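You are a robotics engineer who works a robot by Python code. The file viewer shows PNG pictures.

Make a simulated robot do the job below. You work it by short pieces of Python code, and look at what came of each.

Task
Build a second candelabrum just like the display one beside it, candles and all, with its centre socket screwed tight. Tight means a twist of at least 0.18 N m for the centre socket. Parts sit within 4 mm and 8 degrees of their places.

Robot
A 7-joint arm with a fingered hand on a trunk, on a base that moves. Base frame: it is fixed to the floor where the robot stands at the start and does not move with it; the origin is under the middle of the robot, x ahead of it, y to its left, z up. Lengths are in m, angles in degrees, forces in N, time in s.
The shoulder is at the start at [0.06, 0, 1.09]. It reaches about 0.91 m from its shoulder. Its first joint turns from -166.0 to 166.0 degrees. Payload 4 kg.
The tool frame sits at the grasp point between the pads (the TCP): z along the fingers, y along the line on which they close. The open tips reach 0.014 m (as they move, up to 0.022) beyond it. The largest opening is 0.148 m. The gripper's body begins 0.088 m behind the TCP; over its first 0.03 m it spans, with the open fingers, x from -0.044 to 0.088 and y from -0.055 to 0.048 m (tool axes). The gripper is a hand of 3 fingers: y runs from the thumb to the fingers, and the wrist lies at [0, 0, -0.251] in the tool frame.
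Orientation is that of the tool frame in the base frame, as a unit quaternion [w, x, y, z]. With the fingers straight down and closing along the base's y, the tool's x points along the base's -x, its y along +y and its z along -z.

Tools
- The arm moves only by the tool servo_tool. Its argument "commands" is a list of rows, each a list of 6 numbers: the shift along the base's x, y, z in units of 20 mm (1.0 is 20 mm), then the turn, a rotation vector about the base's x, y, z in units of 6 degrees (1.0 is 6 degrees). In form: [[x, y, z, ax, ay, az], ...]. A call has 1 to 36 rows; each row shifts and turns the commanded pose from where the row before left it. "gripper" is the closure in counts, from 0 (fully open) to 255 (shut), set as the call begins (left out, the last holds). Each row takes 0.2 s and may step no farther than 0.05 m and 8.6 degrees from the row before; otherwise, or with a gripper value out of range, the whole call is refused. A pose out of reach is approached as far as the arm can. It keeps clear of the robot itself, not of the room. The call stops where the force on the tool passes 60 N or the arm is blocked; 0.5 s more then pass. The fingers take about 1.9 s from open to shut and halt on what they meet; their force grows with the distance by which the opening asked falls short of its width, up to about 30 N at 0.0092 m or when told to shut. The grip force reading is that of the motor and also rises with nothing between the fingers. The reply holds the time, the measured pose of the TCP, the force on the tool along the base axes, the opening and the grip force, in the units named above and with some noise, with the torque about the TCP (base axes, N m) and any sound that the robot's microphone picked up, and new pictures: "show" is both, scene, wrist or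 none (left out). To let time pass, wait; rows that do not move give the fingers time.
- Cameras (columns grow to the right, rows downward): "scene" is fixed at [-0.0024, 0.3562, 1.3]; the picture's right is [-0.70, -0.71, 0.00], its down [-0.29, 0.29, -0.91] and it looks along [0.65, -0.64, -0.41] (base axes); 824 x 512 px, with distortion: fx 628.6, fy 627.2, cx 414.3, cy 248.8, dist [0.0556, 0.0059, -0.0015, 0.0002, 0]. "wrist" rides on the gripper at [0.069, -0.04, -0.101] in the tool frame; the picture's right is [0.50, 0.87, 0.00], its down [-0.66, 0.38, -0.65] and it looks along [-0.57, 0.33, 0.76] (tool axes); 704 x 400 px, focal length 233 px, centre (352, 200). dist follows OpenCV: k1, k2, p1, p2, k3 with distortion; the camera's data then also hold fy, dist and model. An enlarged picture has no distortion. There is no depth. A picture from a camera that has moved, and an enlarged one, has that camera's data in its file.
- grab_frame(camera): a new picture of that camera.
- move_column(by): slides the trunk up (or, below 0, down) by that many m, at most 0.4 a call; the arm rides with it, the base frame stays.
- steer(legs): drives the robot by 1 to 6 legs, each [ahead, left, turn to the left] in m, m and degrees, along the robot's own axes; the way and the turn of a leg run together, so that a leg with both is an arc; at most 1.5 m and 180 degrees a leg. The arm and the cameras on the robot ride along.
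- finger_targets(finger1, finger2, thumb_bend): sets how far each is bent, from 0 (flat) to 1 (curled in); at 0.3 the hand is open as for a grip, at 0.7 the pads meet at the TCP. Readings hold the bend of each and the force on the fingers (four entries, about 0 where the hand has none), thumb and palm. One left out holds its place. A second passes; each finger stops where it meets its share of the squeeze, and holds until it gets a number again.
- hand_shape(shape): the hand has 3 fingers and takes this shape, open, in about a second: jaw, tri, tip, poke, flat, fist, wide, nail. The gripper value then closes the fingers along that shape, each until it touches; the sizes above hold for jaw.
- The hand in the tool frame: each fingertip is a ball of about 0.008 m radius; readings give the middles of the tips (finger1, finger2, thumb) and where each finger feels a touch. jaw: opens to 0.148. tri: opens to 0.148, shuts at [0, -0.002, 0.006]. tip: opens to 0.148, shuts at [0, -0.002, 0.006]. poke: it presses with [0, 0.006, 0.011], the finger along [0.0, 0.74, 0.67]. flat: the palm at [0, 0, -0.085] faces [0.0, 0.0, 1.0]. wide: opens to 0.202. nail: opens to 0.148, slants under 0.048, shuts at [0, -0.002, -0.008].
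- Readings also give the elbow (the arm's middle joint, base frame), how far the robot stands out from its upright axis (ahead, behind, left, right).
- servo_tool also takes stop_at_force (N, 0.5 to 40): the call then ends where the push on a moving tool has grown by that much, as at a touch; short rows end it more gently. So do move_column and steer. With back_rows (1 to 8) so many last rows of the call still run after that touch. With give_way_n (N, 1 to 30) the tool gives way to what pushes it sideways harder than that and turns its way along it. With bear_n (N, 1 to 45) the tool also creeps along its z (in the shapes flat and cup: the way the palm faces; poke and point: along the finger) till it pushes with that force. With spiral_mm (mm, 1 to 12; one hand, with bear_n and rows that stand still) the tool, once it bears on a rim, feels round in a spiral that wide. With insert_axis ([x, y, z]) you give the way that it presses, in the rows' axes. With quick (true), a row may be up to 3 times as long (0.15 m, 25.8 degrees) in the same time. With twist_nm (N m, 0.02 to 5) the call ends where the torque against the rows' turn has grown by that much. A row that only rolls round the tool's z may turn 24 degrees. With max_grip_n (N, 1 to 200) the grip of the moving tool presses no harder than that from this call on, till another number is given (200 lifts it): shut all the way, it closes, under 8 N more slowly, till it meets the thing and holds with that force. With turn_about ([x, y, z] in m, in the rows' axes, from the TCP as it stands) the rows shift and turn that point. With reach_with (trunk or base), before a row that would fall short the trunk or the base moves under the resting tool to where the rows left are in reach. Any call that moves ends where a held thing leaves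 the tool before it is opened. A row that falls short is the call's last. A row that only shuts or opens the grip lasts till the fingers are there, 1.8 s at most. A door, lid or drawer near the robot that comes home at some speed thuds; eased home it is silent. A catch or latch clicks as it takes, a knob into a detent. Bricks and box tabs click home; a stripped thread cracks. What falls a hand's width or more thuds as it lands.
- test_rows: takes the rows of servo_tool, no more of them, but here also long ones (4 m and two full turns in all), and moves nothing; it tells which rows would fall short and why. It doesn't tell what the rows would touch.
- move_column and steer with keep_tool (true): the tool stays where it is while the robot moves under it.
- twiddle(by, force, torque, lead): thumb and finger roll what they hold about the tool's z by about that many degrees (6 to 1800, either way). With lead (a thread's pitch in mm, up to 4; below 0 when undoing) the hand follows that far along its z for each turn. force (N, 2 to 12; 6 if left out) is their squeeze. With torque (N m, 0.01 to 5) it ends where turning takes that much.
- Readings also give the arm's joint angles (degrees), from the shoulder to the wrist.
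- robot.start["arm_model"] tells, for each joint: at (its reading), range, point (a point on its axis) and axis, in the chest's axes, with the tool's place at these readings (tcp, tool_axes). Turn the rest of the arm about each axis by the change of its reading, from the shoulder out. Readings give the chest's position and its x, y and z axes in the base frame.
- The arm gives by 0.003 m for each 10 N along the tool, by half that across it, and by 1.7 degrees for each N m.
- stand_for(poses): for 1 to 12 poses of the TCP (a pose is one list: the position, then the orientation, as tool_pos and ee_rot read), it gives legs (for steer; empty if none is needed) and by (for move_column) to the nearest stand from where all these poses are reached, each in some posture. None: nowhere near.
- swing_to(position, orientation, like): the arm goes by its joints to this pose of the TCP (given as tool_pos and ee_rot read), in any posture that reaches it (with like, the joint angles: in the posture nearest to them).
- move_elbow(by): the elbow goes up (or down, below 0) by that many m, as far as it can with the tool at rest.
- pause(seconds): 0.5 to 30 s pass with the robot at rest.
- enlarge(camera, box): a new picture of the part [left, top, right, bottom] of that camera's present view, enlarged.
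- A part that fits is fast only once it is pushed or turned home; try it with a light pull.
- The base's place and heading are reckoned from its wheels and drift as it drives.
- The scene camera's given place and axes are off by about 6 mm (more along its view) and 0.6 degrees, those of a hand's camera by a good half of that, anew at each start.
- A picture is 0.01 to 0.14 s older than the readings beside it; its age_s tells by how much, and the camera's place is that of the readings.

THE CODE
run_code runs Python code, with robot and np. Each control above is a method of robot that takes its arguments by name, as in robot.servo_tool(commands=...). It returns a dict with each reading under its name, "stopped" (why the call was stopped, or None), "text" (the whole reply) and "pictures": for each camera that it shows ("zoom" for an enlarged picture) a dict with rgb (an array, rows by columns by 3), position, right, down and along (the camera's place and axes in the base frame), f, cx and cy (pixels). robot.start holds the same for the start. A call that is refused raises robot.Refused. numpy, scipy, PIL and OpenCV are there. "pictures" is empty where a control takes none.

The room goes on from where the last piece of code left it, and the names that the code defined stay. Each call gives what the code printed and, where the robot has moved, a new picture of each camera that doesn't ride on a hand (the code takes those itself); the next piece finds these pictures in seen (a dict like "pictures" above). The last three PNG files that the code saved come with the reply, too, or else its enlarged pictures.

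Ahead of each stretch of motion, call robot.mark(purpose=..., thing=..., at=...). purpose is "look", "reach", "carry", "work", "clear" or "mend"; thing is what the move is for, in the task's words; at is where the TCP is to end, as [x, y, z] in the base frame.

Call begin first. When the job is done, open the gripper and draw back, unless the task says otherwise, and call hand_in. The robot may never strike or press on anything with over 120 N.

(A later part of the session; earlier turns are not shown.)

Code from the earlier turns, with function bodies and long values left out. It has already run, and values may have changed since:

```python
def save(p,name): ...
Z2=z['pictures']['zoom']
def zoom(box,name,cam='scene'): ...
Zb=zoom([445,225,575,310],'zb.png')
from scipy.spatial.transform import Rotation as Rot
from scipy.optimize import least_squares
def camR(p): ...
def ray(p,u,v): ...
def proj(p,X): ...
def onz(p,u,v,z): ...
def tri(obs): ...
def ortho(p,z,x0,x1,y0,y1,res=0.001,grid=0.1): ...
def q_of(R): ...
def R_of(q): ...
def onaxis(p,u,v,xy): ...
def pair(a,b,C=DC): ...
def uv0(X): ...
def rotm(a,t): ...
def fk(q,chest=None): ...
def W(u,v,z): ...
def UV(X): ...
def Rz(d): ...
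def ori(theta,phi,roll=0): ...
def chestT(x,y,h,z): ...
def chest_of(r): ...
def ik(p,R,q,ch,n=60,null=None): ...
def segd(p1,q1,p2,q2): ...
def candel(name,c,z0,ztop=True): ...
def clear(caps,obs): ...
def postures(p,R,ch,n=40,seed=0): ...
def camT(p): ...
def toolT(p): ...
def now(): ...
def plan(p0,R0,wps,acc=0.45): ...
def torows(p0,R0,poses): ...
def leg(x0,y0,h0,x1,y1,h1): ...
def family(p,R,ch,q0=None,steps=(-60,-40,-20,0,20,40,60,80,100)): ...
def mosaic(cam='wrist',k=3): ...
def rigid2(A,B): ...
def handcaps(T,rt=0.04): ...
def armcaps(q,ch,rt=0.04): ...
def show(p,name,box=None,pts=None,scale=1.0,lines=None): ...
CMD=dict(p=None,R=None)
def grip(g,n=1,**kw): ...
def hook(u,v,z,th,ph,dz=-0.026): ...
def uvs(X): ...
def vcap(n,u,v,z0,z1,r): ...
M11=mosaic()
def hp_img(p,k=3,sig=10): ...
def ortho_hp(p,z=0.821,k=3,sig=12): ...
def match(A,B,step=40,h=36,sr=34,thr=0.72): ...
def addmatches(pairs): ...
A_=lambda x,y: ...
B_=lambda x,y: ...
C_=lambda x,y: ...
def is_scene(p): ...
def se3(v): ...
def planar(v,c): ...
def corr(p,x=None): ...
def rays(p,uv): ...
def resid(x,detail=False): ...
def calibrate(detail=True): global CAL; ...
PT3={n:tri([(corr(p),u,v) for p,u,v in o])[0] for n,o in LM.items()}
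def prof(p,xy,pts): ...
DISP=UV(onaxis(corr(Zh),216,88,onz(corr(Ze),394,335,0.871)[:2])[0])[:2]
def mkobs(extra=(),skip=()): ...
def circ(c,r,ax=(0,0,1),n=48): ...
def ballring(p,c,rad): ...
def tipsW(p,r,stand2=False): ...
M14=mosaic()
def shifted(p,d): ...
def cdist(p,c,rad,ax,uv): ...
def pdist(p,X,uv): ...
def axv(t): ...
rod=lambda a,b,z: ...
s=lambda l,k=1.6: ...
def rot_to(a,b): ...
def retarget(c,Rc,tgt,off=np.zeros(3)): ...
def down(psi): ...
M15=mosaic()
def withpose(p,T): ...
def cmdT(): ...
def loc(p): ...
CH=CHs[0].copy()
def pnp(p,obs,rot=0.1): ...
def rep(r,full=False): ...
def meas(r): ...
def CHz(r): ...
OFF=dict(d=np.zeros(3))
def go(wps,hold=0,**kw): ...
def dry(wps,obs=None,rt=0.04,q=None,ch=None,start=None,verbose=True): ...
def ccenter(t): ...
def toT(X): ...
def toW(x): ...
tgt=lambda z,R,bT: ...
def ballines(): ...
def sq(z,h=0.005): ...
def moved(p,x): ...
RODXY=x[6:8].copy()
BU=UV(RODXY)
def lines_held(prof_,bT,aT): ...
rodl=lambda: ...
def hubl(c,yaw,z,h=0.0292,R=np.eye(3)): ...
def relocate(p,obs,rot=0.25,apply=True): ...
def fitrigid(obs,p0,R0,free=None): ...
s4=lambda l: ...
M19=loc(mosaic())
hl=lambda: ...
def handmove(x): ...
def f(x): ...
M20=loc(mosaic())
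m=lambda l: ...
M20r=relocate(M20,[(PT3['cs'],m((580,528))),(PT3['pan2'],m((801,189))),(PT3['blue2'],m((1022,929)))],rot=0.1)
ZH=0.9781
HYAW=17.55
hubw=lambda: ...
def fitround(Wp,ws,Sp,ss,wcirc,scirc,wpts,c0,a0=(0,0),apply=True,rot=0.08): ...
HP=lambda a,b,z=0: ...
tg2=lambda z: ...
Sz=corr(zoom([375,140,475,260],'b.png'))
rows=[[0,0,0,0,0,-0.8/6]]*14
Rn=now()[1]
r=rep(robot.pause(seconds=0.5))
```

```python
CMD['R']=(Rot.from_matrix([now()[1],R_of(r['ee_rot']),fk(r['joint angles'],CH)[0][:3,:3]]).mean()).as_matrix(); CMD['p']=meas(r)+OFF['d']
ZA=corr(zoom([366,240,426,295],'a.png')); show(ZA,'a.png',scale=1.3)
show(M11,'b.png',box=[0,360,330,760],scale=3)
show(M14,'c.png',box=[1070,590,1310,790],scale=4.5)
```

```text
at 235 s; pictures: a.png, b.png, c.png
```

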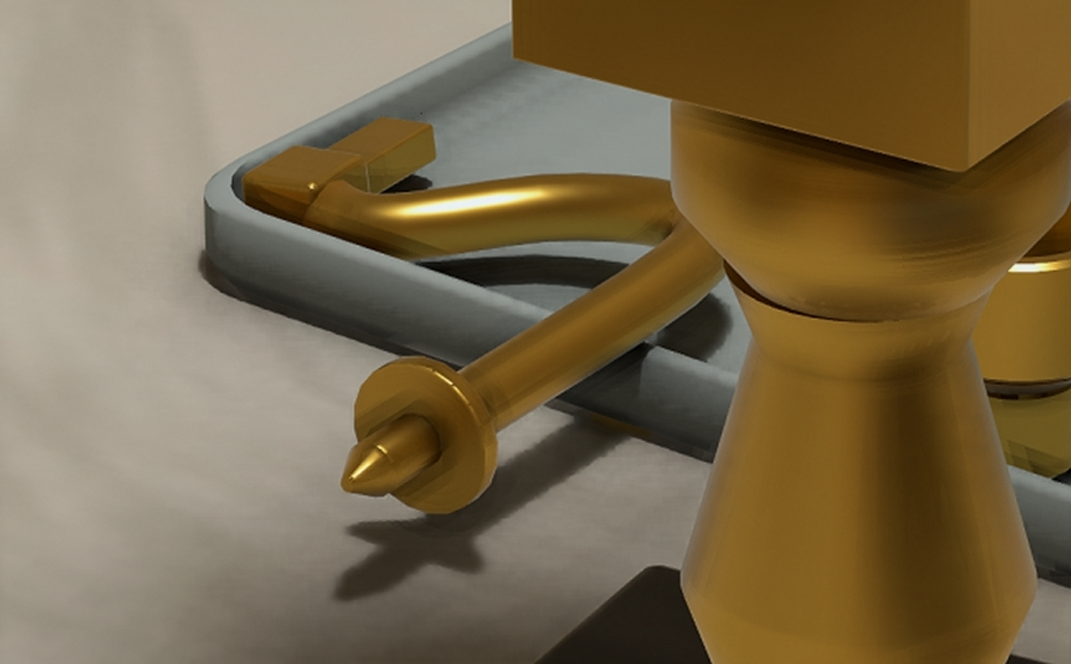

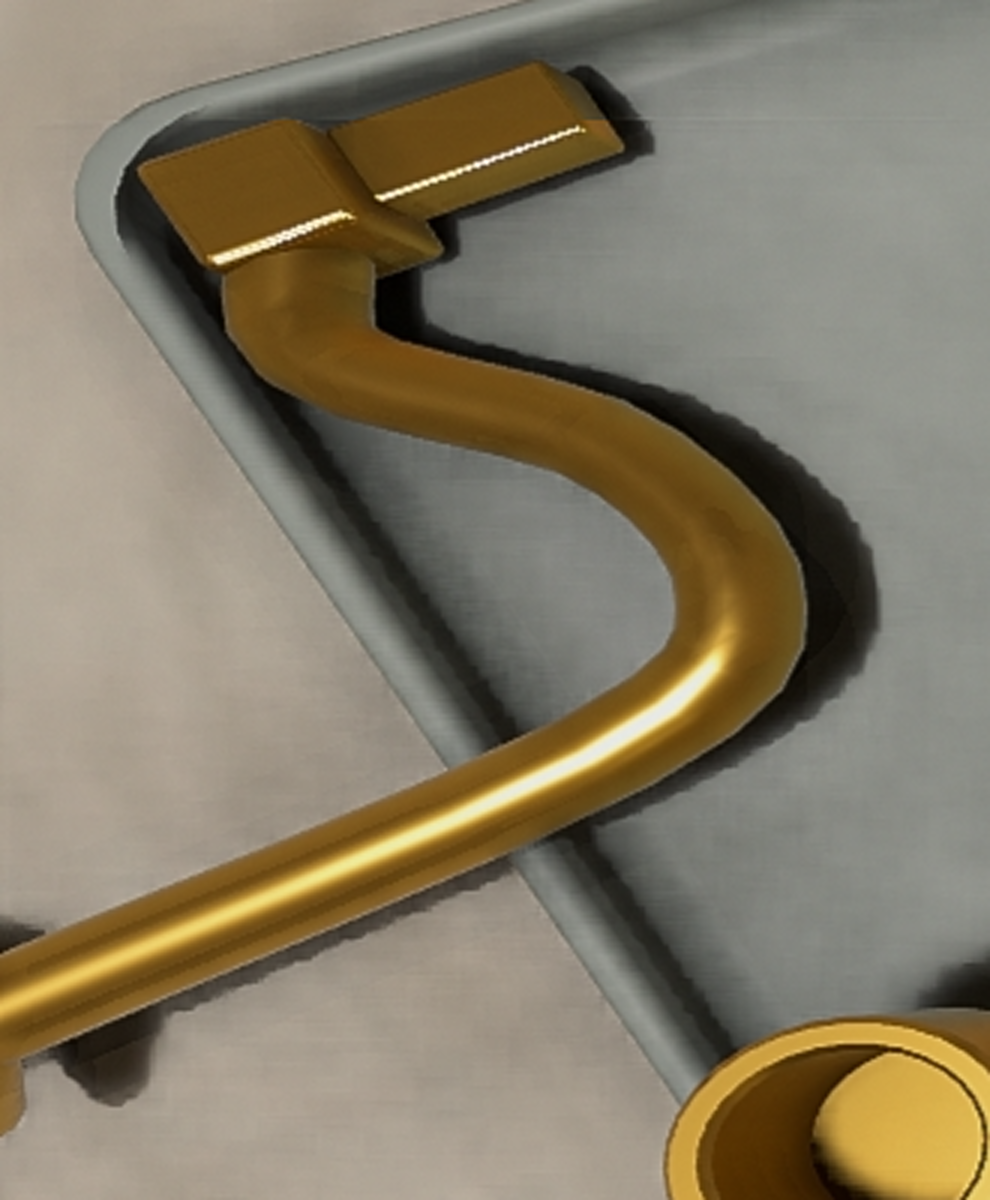

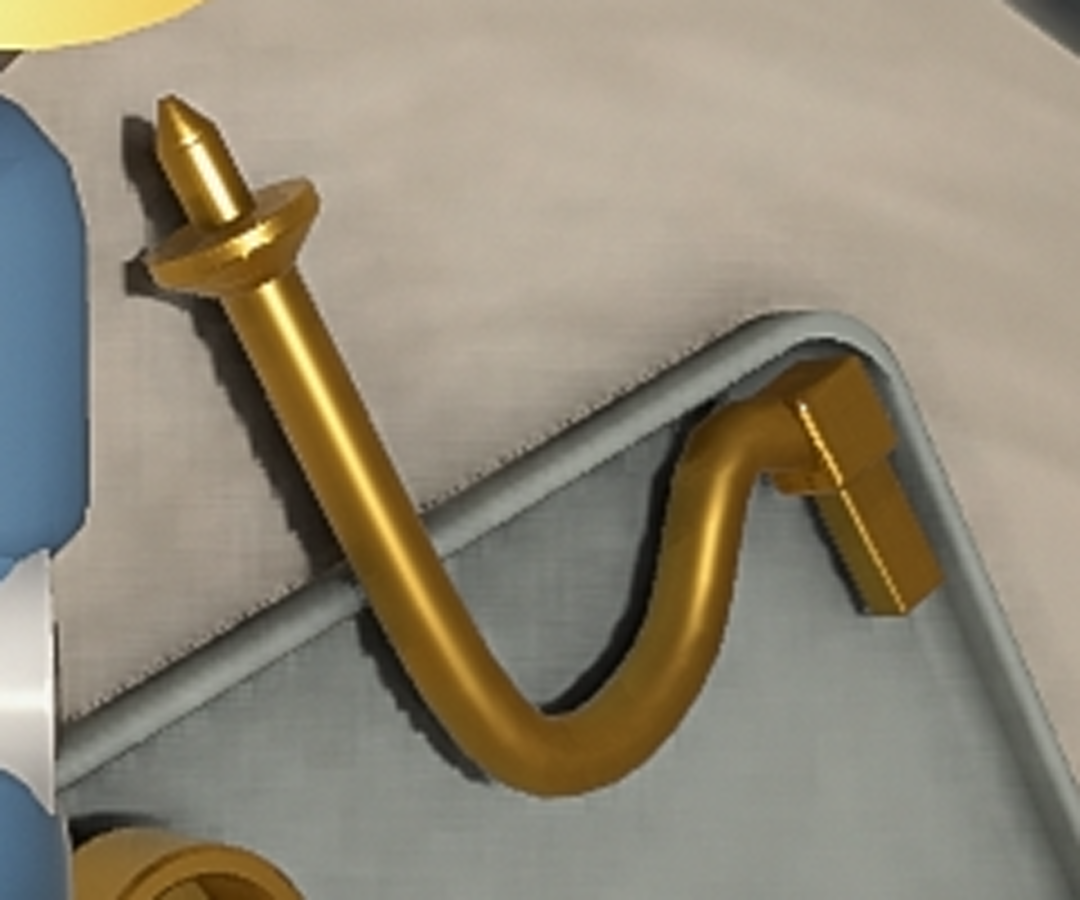

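```python
show(M15,'a.png',box=[470,280,970,700],scale=2.3)
show(M20,'b.png',box=[500,0,900,320],scale=3)
show(M19,'c.png',box=[1060,500,1340,690],scale=4)
```

```text
at 235 s; pictures: a.png, b.png, c.png
```

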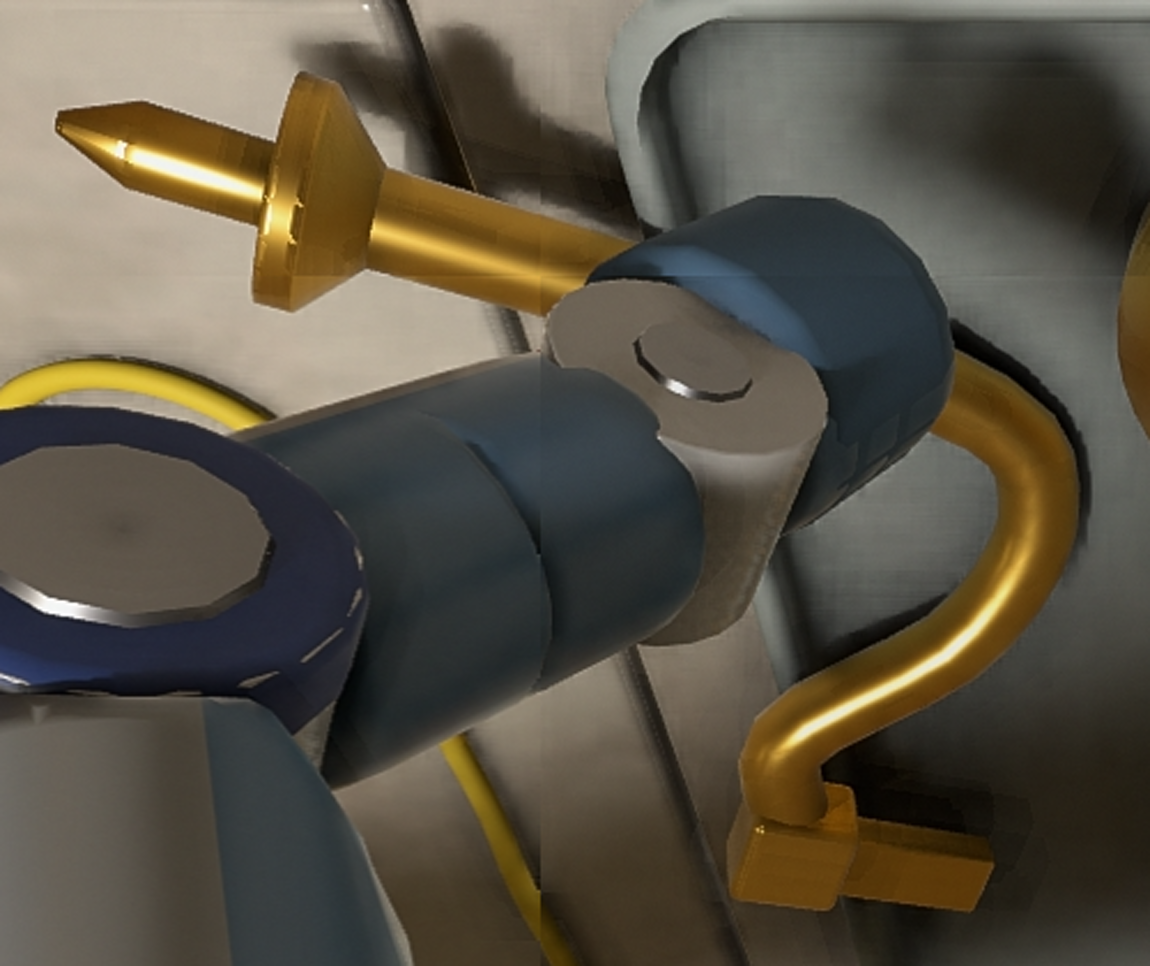

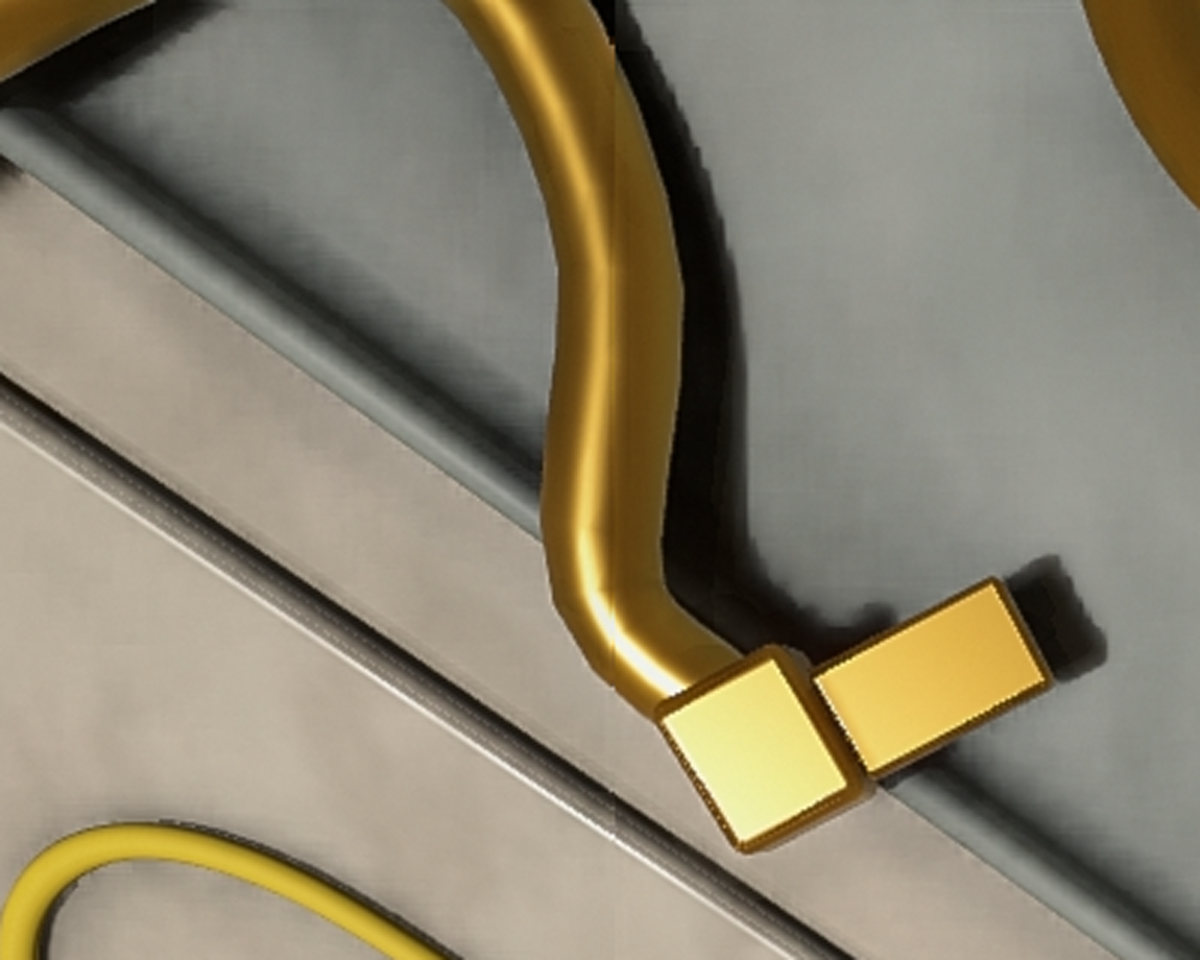

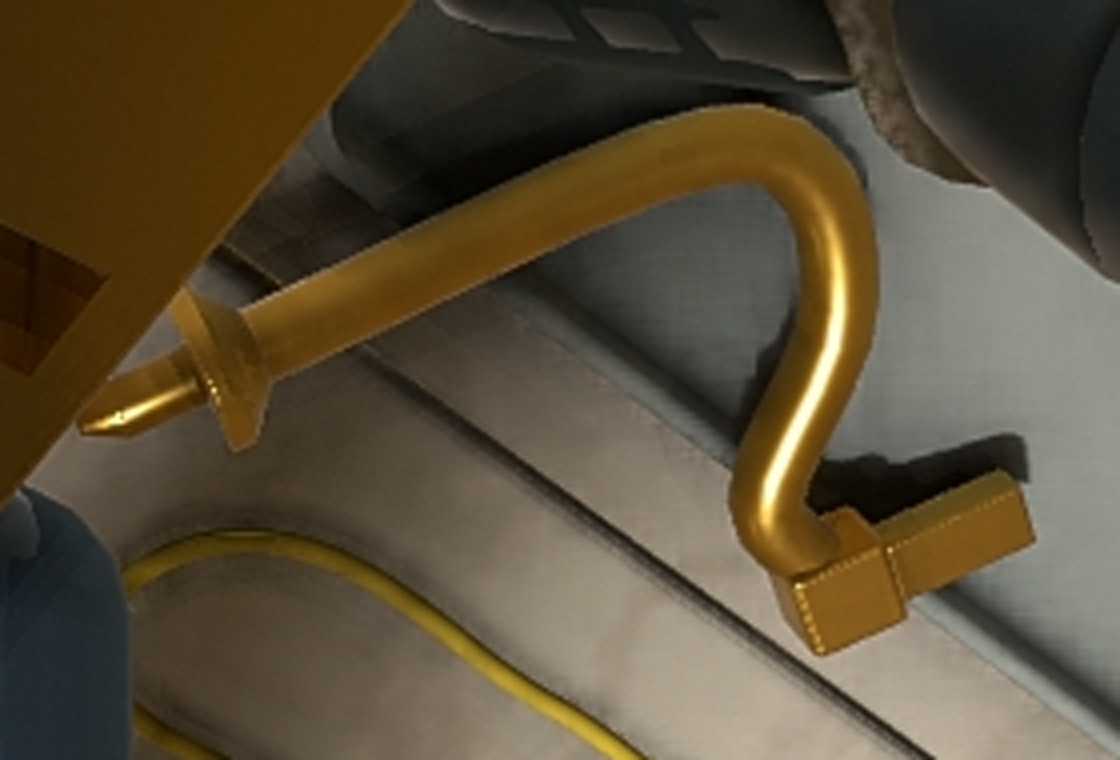

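```python
from scipy.interpolate import CubicSpline
def crop(x0,y0,k): return lambda l:np.array(l,float)/k+[x0,y0]
def raysU(p,uv):
    uv=np.atleast_2d(uv); d=np.c_[(uv[:,0]-p['cx'])/p['f'],(uv[:,1]-p['cy'])/p['f'],np.ones(len(uv))]@camR(p); return np.array(p['position']),d/np.linalg.norm(d,axis=1)[:,None]
def tubedist(p,uv,C):
    o,d=raysU(p,uv); out=[]
    for e in d:
        V=C-o; Q=V-np.outer(V@e,e); a=Q[:-1]; b=Q[1:]-a; t=np.clip(-(a*b).sum(1)/np.maximum((b*b).sum(1),1e-14),0,1); out.append(np.linalg.norm(a+t[:,None]*b,axis=1).min())
    return np.array(out)
K0=np.array([(0.005,0.007),(0.017,0.008),(0.027,-0.002),(0.04,-0.018),(0.052,-0.026),(0.063,-0.024),(0.069,-0.008),(0.071,0.02),(0.071,0.06)])
NRM=np.gradient(K0,axis=0); NRM=np.c_[-NRM[:,1],NRM[:,0]]/np.linalg.norm(NRM,axis=1)[:,None]
def curve(K):
    s=np.r_[0,np.cumsum(np.linalg.norm(np.diff(K,axis=0),axis=1))]; c=CubicSpline(s,K,bc_type='natural')(np.linspace(0,s[-1],90)); return np.c_[c[:,0],np.zeros(len(c)),c[:,1]]
c11=crop(0,360,3);c14=crop(1070,590,4.5);cZ=crop(0,0,1.3);c15=crop(470,280,2.3);c20=crop(500,0,3);c19=crop(1060,500,4);cI=crop(0,0,1)
ARMOBS=[
 ('A',corr(M11),True,c11,dict(ti=(137,168),to=(212,268),bi=(293,119),bo=(355,212),pi=(541,61),po=(587,126),pol=(625,150),bol=(445,250)),[(223,300),(270,385),(360,425),(560,472),(640,520),(672,580),(672,635),(620,680),(450,768),(200,875),(0,953),(385,335),(500,365),(620,403),(720,465),(800,565),(805,620),(785,685),(690,770),(510,855),(250,962),(50,1045)],[]),
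 ('A',corr(M14),True,c14,dict(tip=(167,98),ti=(857,357),to=(800,398),bi=(898,445),bo=(845,487),pi=(945,580),po=(905,614)),[(222,300),(300,465),(400,648),(480,760),(550,797),(630,778),(700,690),(738,580),(757,475),(300,275),(380,440),(470,625),(540,714),(600,695),(645,625),(672,500),(700,425)],[(148,262),(310,180)]),
 ('A',ZA,False,cZ,dict(tip=(350,483),to=(313,187),bi=(292,146),bo=(365,154),pi=(381,117),po=(433,123)),[(400,193),(560,174),(660,178),(430,258),(560,241),(655,246),(470,365),(600,288),(520,418),(650,335)],[(355,420),(400,359),(487,440),(440,512)]),
 ('B',corr(M15),True,c15,dict(tip=(58,122),to=(757,828),ti=(731,897),bo=(857,838),bi=(833,910),po=(993,862),pi=(973,911)),[(390,170),(630,238),(375,268),(540,315),(960,352),(1040,400),(1077,470),(1068,560),(1000,655),(900,715),(830,757),(935,435),(990,470),(997,520),(955,595),(860,648),(780,695),(741,765)],[(298,73),(254,300)]),
 ('B',M20r,True,c20,dict(to=(657,710),ti=(742,853),bo=(778,648),bi=(858,785),po=(995,577),pi=(1054,680)),[(445,0),(520,120),(558,265),(541,510),(555,605),(610,680),(595,5),(650,130),(683,290),(662,530),(680,610)],[]),
 ('B',M19,True,c19,dict(tip=(80,431),to=(793,583),ti=(820,657),bo=(883,548),bi=(907,620),po=(1018,487),pi=(1035,540)),[(245,308),(450,208),(650,122),(740,103),(830,140),(877,240),(865,360),(812,480),(275,380),(480,283),(680,197),(760,183),(795,230),(790,335),(735,460),(735,530)],[(232,449)]),
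 ('B',corr(Zb),False,cI,dict(tip=(541,435)),[(343,370),(380,333),(450,310),(540,295),(560,333),(450,348),(380,402),(440,422)],[(459,420),(505,382),(540,420),(497,467)])]
def Rarm(out,up):
    z=np.array(up,float);z/=np.linalg.norm(z);x=np.array(out,float);x-=z*(x@z);x/=np.linalg.norm(x);return np.c_[x,np.cross(z,x),z]
RA0=Rarm(PT3['Acollar']-PT3['Ablock'],PT3['tipA']-PT3['Acollar']); RB0=Rarm(PT3['Bcollar']-PT3['Bblock'],PT3['tipB']-PT3['Bcollar'])
def marks(g,sy):
    bx,by,bh,px,py,pl,L,zt=g[:8]
    return dict(tip=(L,0,zt),ti=(-bx,sy*by,bh),to=(bx,sy*by,bh),bi=(-bx,sy*by,0),bo=(bx,sy*by,0),pi=(-px,sy*py,-pl),po=(px,sy*py,-pl),pol=(px,-sy*py,-pl),bol=(bx,-sy*by,0))
def unpack(x):
    g=x[12:23]; K=K0+NRM*x[23:32,None]; K[-2:,0]=g[6]
    return {'A':(x[:3],Rot.from_rotvec(x[3:6]).as_matrix()@RA0),'B':(x[6:9],Rot.from_rotvec(x[9:12]).as_matrix()@RB0)},g,K
def f(x):
    P,g,K=unpack(x); C=curve(K); o=[]; k=32
    for n,p,fr,cv,lm,tb,col in ARMOBS:
        if fr: p=shifted(p,x[k:k+3]); o.append(x[k:k+3]*0.25); k+=3
        t,R=P[n]; mk=marks(g,1 if n=='A' else -1)
        for a,uv in lm.items(): o.append(pdist(p,t+R@mk[a],cv(uv))*0.7)
        o.append(tubedist(p,cv(tb),C@R.T+t)-g[8])
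        if col: o.append(cdist(p,t+R@[g[6],0,g[9]],g[10],R[:,2],cv(col))*0.7)
    o.append(x[23:32]*0.02)
    return np.concatenate(o)*1000
x0=np.r_[PT3['Ablock']-RA0@[0,0.006,0.007],0,0,0,PT3['Bblock']-RB0@[0,-0.006,0.007],0,0,0,0.007,0.006,0.014,0.005,0.003,0.02,0.071,0.08,0.0045,0.06,0.0105,np.zeros(9),np.zeros(15)]
r_=least_squares(f,x0,x_scale=0.001,loss='soft_l1',f_scale=0.4); AP,AG,AK=unpack(r_.x); print('rms',r_.fun.std(),np.abs(r_.fun).max()); print(AG,AK.round(4),r_.x[32:].reshape(-1,3)*1000,sep='\n')
Ruv=Rz(-8.45)
for n,(t,R) in AP.items():
    C=curve(AK)@R.T+t; print(n,UV(t),'axes in uv\n',(Ruv@R).round(3)); print(np.array([UV(c) for c in C[::8]]).round(4))
```

```text
rms 0.8297050614344434 4.480073271656489
[0.0061 0.0049 0.0126 0.0043 0.003  0.0199 0.0677 0.088  0.0048 0.0714 0.011 ]
[[ 0.0049  0.0085]
 [ 0.0182  0.011 ]
 [ 0.0291 -0.0002]
 [ 0.0488 -0.0089]
 [ 0.0369 -0.084 ]
 [ 0.0687 -0.0294]
 [ 0.0654 -0.0073]
 [ 0.0677  0.0197]
 [ 0.0677  0.06  ]]
[[-0.3641  3.4865 -2.0659]
 [ 1.1584  1.5381 -2.8224]
 [-1.4668 -0.1678 -1.0613]
 [ 0.6247  1.9528  1.5948]
 [-0.6292 -1.4084 -4.2207]]
A [ 0.2929 -0.0183  0.8331] axes in uv
 [[-0.994  0.091 -0.066]
 [-0.067 -0.004  0.998]
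 [ 0.091  0.996  0.01 ]]
[[ 0.2875 -0.0102  0.8337]
 [ 0.2667 -0.0171  0.8355]
 [ 0.2453 -0.0302  0.8375]
 [ 0.2425 -0.0544  0.8376]
 [ 0.2548 -0.0858  0.8364]
 [ 0.2619 -0.1044  0.8357]
 [ 0.2499 -0.0952  0.8368]
 [ 0.2317 -0.0684  0.8386]
 [ 0.227  -0.0408  0.8391]
 [ 0.2271 -0.0163  0.8392]
 [ 0.2227  0.0088  0.8397]
 [ 0.2217  0.0339  0.8398]]
B [ 0.0351 -0.1079  0.8424] axes in uv
 [[ 0.426 -0.351 -0.834]
 [ 0.882 -0.046  0.47 ]
 [-0.203 -0.935  0.29 ]]
[[ 0.0301 -0.0996  0.8438]
 [ 0.0438 -0.0835  0.8379]
 [ 0.0629 -0.0692  0.83  ]
 [ 0.0847 -0.0766  0.8222]
 [ 0.1073 -0.1007  0.8149]
 [ 0.1206 -0.1148  0.8106]
 [ 0.1172 -0.1     0.8111]
 [ 0.1009 -0.0724  0.8159]
 [ 0.0788 -0.0568  0.8234]
 [ 0.0577 -0.0468  0.8309]
 [ 0.0378 -0.0325  0.8377]
 [ 0.0166 -0.0214  0.8451]]
at 235 s; pictures: none, as the robot has not moved
```

```python
K0=np.array([(0.005,0.008),(0.018,0.010),(0.029,0.0),(0.041,-0.012),(0.052,-0.017),(0.061,-0.014),(0.067,0.0),(0.069,0.025),(0.069,0.066)])
NRM=np.gradient(K0,axis=0); NRM=np.c_[-NRM[:,1],NRM[:,0]]/np.linalg.norm(NRM,axis=1)[:,None]
x0=r_.x.copy(); x0[23:]=0
lb=np.full(len(x0),-np.inf); ub=-lb; lb[23:32]=-0.006; ub[23:32]=0.006
r_=least_squares(f,x0,x_scale=0.001,loss='soft_l1',f_scale=0.4,bounds=(lb,ub)); AP,AG,AK=unpack(r_.x); print('rms',r_.fun.std(),np.abs(r_.fun).max()); print(AG,AK.round(4).tolist(),r_.x[32:].reshape(-1,3)*1000,sep='\n')
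for n,(t,R) in AP.items():
    C=curve(AK)@R.T+t; print(n,UV(t),'axes in uv\n',(Ruv@R).round(3)); print(np.array([UV(c) for c in C[::10]]).round(4).tolist())
def box(x0,x1,y,z0,z1):
    return [np.array([(x0,s*y,z0),(x1,s*y,z0),(x1,s*y,z1),(x0,s*y,z1),(x0,s*y,z0)]) for s in (1,-1)]
def armlines(t,R,g=None,K=None):
    g=AG if g is None else g; K=AK if K is None else K
    L=[curve(K)]+box(-g[0],g[0],g[1],0,g[2])+box(-g[3],g[3],g[4],-g[5],0)+[circ([g[6],0,g[9]],g[10]),np.array([(g[6],0,g[9]),(g[6],0,g[7])])]
    return [l@R.T+t for l in L]
show(shifted(corr(M14),r_.x[35:38]),'a.png',box=[1070,590,1310,790],scale=4,lines=armlines(*AP['A']))
show(shifted(corr(M15),r_.x[38:41]),'b.png',box=[470,280,970,700],scale=2,lines=armlines(*AP['B']))
Rf=Rarm(-Rz(8.45)[:,0],[0,0,1]); tD=W(DISP[0]-0.0207,DISP[1],ZH+0.03)
show(corr(Z2),'c.png',box=[400,60,700,420],scale=2.6,lines=armlines(tD,Rf))
```

```text
rms 0.4097671274369692 1.9613428716121448
[0.0063 0.0052 0.0121 0.0044 0.0035 0.0204 0.071  0.0864 0.0048 0.0699 0.0111]
[[0.0049, 0.0085], [0.018, 0.01], [0.029, 0.0], [0.0434, -0.0088], [0.0526, -0.011], [0.0569, -0.0104], [0.0673, -0.0001], [0.071, 0.0249], [0.071, 0.066]]
[[ 0.1887 -0.0852 -0.1074]
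 [ 0.4455  0.675  -0.4269]
 [-0.3553  0.9619  0.4446]
 [ 0.9024  0.338   0.7379]
 [ 0.6049 -0.4348 -2.1741]]
A [ 0.2948 -0.0201  0.8311] axes in uv
 [[-0.992  0.123 -0.036]
 [-0.035  0.013  0.999]
 [ 0.123  0.992 -0.008]]
[[0.2896, -0.0117, 0.8316], [0.2746, -0.0117, 0.8335], [0.2636, -0.0234, 0.835], [0.2501, -0.0312, 0.8367], [0.2351, -0.0308, 0.8386], [0.226, -0.0177, 0.8395], [0.2237, -0.0022, 0.8396], [0.2231, 0.0137, 0.8395], [0.2225, 0.0293, 0.8394]]
B [ 0.0347 -0.1092  0.841 ] axes in uv
 [[ 0.416 -0.314 -0.854]
 [ 0.897 -0.017  0.443]
 [-0.153 -0.949  0.275]]
[[0.0295, -0.1011, 0.8426], [0.0353, -0.0872, 0.8404], [0.0497, -0.0819, 0.8356], [0.0617, -0.0727, 0.8314], [0.0672, -0.0588, 0.8294], [0.0594, -0.0451, 0.8317], [0.0468, -0.0365, 0.8358], [0.0332, -0.0296, 0.8401], [0.0198, -0.0226, 0.8444]]
at 235 s; pictures: a.png, b.png, c.png
```

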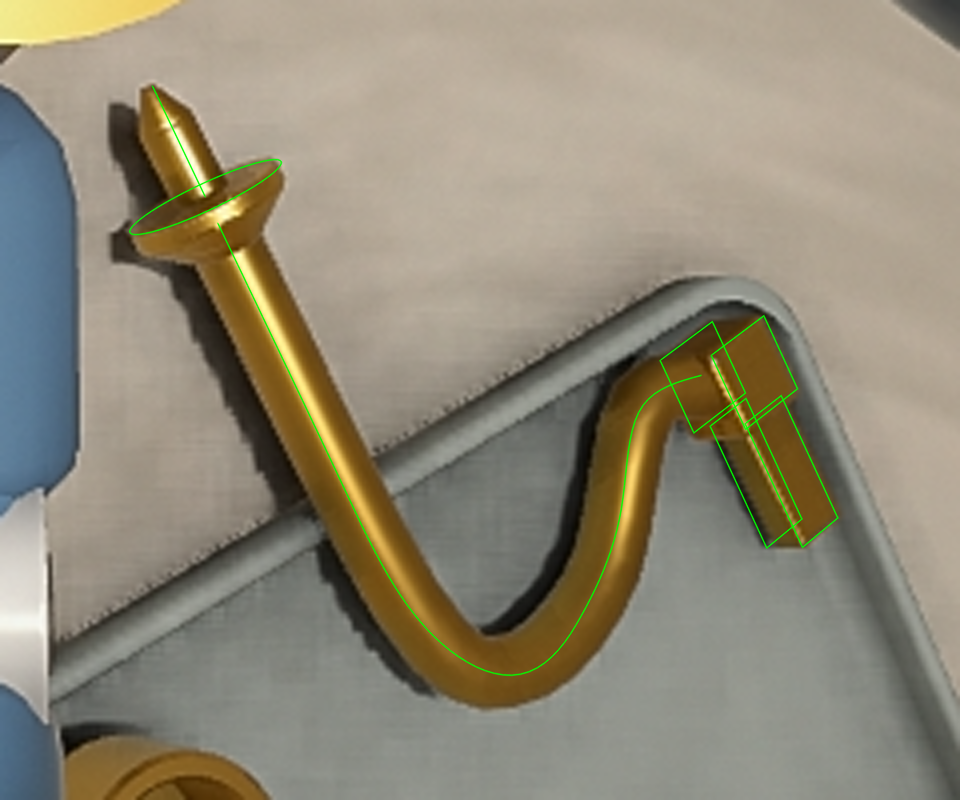

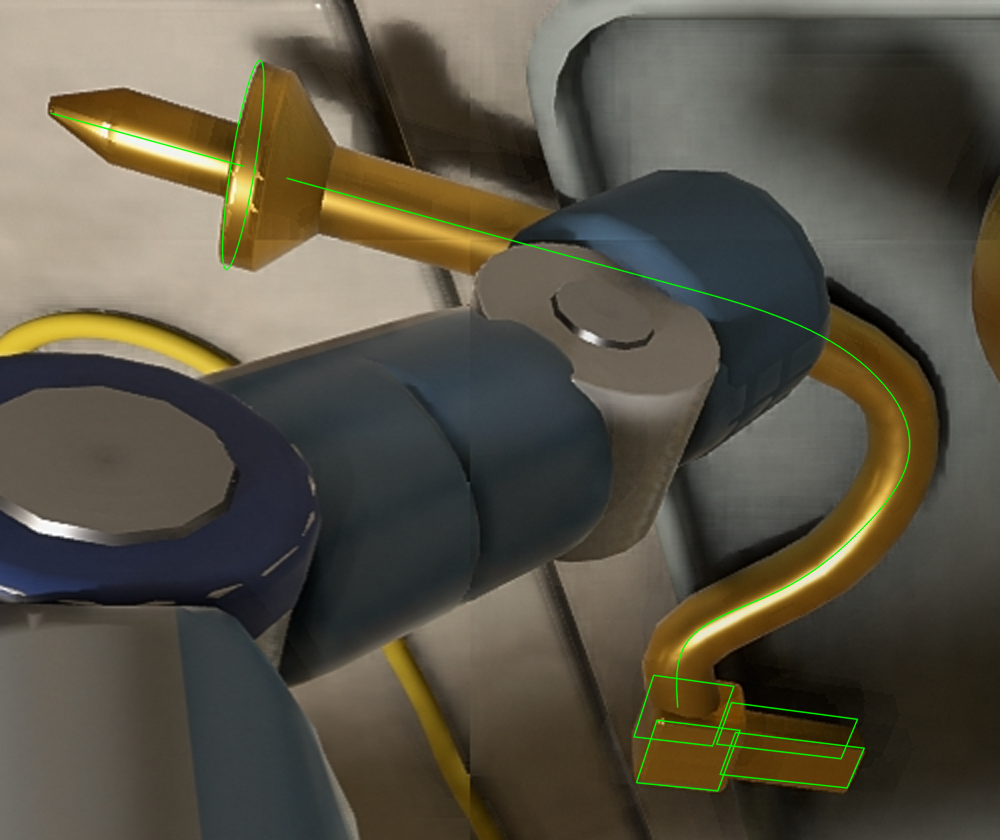

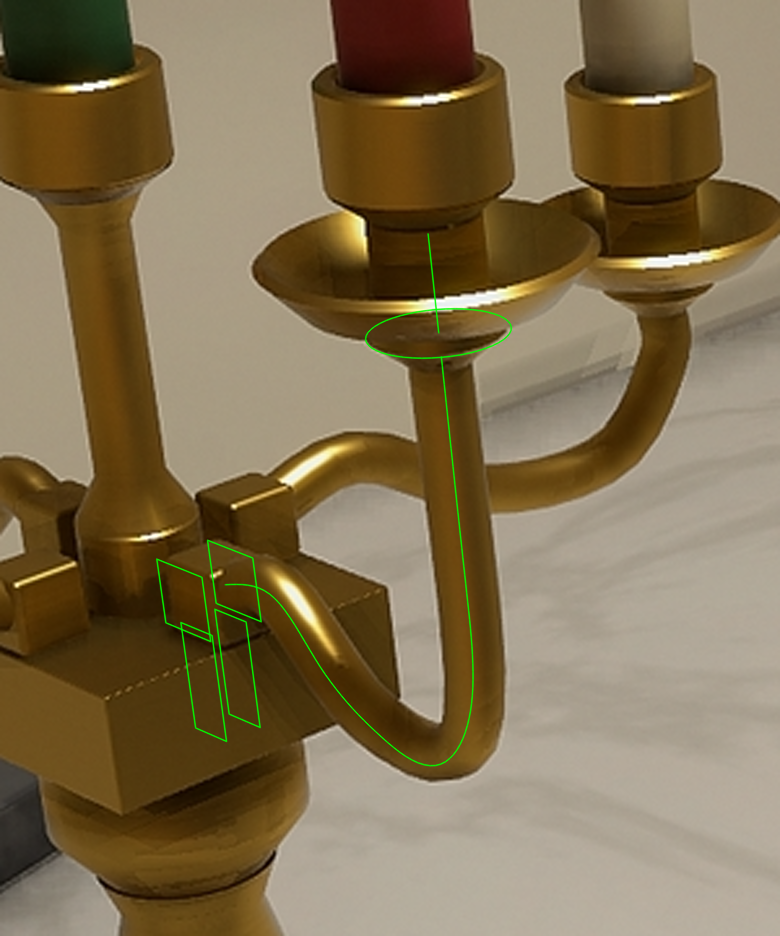

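```python
Zh1=corr(zoom([385,205,465,275],'b.png')); Zr2=corr(zoom([355,270,490,360],'c.png'))
def own(stage=0):
    o=[vcap('stem',*BU,0.85,0.95,0.023),vcap('hub',*BU,0.966,0.967,0.04),vcap('csock',*BU,0.98,1.065,0.015)]
    return o
OBS=mkobs(extra=own(),skip=('rod','cs'))
def slot(k):  # k: 0 back, 1 left, 2 front, 3 right
    R=Rz(HYAW+90*k); return np.r_[RODXY,ZH]+R[:,0]*0.0207,R
def armgrip(t,R,zarm,lean,thumb_inside,ty=-0.007):
    "tool x = down the arm; lean turns the fingers about the straight part"
    x=-R[:,2]; y=R[:,0]*(1 if thumb_inside else -1); Rt=np.c_[x,y,np.cross(x,y)]
    if Rt[2,2]>0: print('wrong side')
    Rt=rotm(R[:,2],np.radians(lean))@Rt; c=t+R@[AG[6],0,zarm]
    return c-Rt@[0,ty,0.0062],Rt
tA,RA=AP['A']
for lean in (-18,18):
    GA,RGA=armgrip(tA,RA,0.042,lean,True); print(lean,UV(GA),(Ruv@RGA).round(2)[:,2])
    ts,Rs=slot(2); Rp=Rs@RA.T@RGA; pp=ts+Rs@RA.T@(GA-tA); print(' place',UV(pp),(Ruv@Rp).round(2)[:,2])
```

```text
-18 [0.2148 0.0192 0.8442] [ 0.19 -0.   -0.98]
 place [0.0001 0.0956 1.0201] [0.15 0.99 0.  ]
18 [0.2191 0.0193 0.848 ] [-0.42 -0.02 -0.91]
 place [0.0046 0.0919 1.0201] [-0.46  0.89  0.  ]
at 235 s; pictures: b.png, c.png
```

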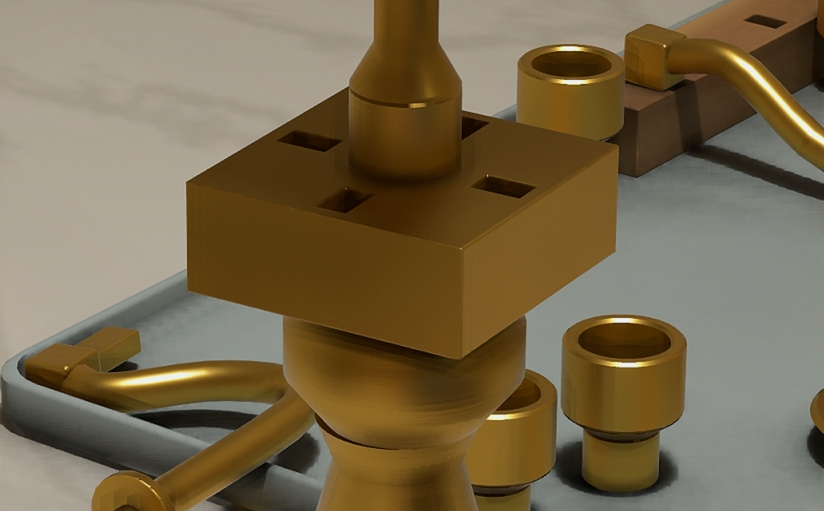

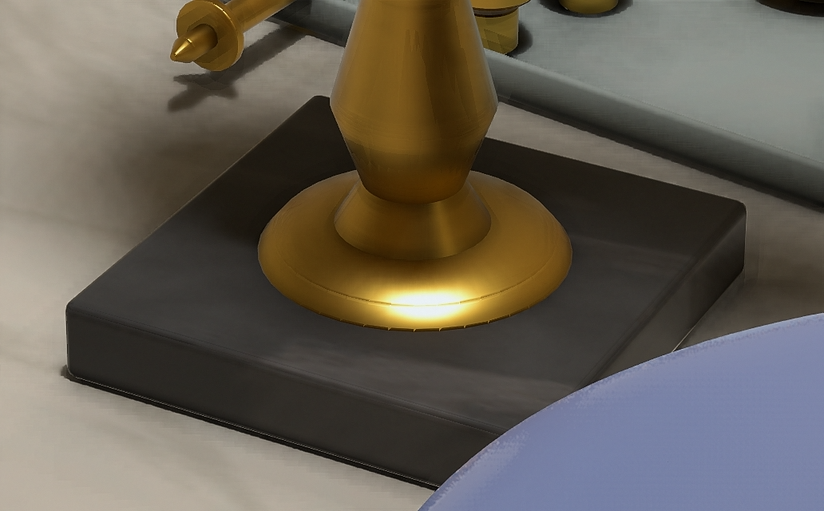

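```python
import inspect
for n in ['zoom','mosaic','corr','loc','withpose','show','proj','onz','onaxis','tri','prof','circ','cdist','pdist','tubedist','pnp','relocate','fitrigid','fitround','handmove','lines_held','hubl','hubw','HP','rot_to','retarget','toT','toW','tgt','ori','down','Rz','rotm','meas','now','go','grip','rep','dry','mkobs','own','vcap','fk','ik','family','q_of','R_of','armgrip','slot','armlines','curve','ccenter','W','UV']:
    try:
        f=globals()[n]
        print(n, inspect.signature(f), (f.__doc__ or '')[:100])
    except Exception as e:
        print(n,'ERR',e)
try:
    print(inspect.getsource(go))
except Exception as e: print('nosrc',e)
print(CMD, OFF)
print(AP)
print(AG, AK)
ps=robot.grab_frame(camera='scene'); pw=robot.grab_frame(camera='wrist')
from PIL import Image
Image.fromarray(ps['pictures']['scene']['rgb']).save('s.png'); Image.fromarray(pw['pictures']['wrist']['rgb']).save('w.png')
```

```text
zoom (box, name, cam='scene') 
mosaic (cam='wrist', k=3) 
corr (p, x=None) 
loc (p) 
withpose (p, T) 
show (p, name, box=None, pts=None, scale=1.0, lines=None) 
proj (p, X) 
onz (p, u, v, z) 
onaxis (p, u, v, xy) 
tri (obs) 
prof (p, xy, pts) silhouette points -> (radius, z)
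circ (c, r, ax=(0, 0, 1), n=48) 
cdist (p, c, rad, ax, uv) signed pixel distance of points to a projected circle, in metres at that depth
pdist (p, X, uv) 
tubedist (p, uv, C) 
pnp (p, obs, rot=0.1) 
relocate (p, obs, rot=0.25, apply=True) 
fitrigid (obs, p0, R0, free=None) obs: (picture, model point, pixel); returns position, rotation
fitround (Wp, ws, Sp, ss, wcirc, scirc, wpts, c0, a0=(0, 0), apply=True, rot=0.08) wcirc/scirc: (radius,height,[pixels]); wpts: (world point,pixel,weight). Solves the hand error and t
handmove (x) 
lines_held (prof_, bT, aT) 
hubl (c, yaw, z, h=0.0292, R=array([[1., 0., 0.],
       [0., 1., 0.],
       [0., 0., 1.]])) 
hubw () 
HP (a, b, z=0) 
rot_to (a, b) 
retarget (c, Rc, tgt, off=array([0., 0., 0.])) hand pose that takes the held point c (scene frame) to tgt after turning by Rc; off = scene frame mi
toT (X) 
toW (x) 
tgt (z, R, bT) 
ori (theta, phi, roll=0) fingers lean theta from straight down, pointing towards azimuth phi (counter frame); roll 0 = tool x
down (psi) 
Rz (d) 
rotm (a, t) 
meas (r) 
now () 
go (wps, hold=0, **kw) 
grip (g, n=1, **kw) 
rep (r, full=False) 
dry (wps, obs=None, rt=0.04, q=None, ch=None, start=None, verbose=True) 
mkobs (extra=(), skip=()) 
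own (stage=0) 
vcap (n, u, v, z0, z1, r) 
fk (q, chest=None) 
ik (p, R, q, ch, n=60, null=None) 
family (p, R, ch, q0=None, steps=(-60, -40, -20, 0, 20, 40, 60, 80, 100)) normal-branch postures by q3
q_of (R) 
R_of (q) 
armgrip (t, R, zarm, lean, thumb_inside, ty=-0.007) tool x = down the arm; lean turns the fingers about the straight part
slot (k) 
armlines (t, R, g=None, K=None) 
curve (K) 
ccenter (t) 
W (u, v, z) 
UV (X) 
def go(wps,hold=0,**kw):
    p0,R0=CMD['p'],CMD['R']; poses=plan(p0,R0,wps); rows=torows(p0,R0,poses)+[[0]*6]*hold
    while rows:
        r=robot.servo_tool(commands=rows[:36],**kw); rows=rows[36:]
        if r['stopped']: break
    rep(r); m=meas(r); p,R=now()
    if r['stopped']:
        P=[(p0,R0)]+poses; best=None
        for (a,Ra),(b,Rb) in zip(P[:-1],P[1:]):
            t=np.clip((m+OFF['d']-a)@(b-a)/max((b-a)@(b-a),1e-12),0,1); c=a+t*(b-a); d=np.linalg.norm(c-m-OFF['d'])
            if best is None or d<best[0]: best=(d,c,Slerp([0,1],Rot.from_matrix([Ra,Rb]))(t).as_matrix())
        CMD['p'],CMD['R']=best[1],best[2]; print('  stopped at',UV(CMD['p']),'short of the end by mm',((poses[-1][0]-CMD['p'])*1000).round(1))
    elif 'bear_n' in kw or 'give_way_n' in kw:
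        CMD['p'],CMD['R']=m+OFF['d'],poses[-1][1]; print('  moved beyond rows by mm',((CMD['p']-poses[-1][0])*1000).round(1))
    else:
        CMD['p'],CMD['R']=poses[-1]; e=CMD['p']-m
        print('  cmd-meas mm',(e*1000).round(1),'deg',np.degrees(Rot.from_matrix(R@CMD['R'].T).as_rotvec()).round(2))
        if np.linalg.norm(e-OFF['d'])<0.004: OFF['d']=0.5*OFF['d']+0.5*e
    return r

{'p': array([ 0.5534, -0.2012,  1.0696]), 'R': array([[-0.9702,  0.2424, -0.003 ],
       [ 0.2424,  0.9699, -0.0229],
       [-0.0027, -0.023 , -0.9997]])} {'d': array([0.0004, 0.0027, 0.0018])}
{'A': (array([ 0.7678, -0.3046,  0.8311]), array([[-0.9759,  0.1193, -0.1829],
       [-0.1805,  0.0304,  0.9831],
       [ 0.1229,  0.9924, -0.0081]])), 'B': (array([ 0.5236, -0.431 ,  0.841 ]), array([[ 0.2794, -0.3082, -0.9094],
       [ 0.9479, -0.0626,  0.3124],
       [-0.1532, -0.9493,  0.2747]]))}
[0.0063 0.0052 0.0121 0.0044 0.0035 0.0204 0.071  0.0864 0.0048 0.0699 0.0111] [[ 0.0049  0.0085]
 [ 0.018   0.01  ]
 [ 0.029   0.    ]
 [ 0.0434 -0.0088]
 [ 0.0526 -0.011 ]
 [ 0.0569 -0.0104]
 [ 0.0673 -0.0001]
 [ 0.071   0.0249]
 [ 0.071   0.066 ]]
at 235 s; pictures: s.png, w.png
```

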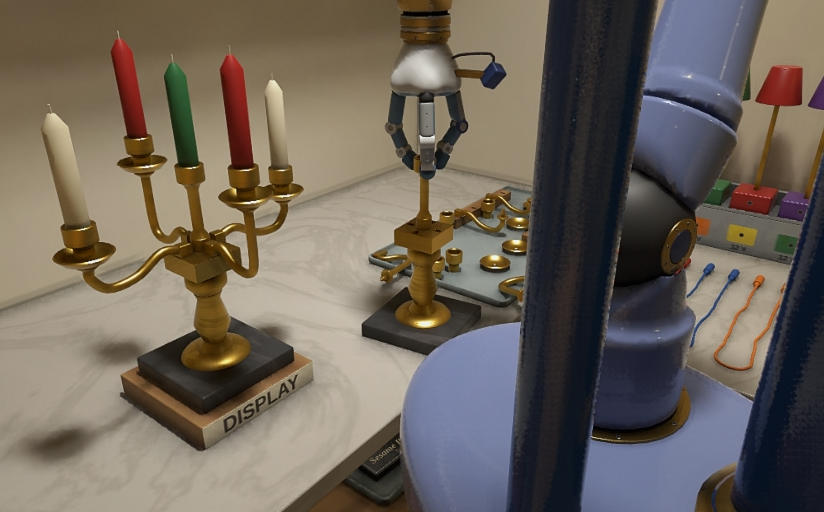

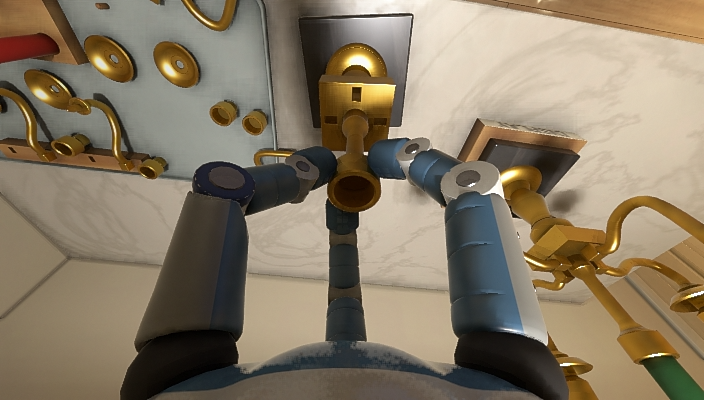

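```python
Wh2=zoom([300,60,410,170],'wh.png','wrist'); Sh2=corr(zoom([385,205,465,275],'sh.png'))
print(Wh2['rgb'].shape,Sh2['rgb'].shape)
HYAW=13.8
show(loc(Wh2),'wh.png',lines=hubw(),scale=1.5)
show(Sh2,'sh.png',lines=hubw(),scale=1.0)
show(Sh2,'sh0.png')
```

```text
(400, 704, 3) (511, 824, 3)
at 235 s; pictures: wh.png, sh.png, sh0.png
```

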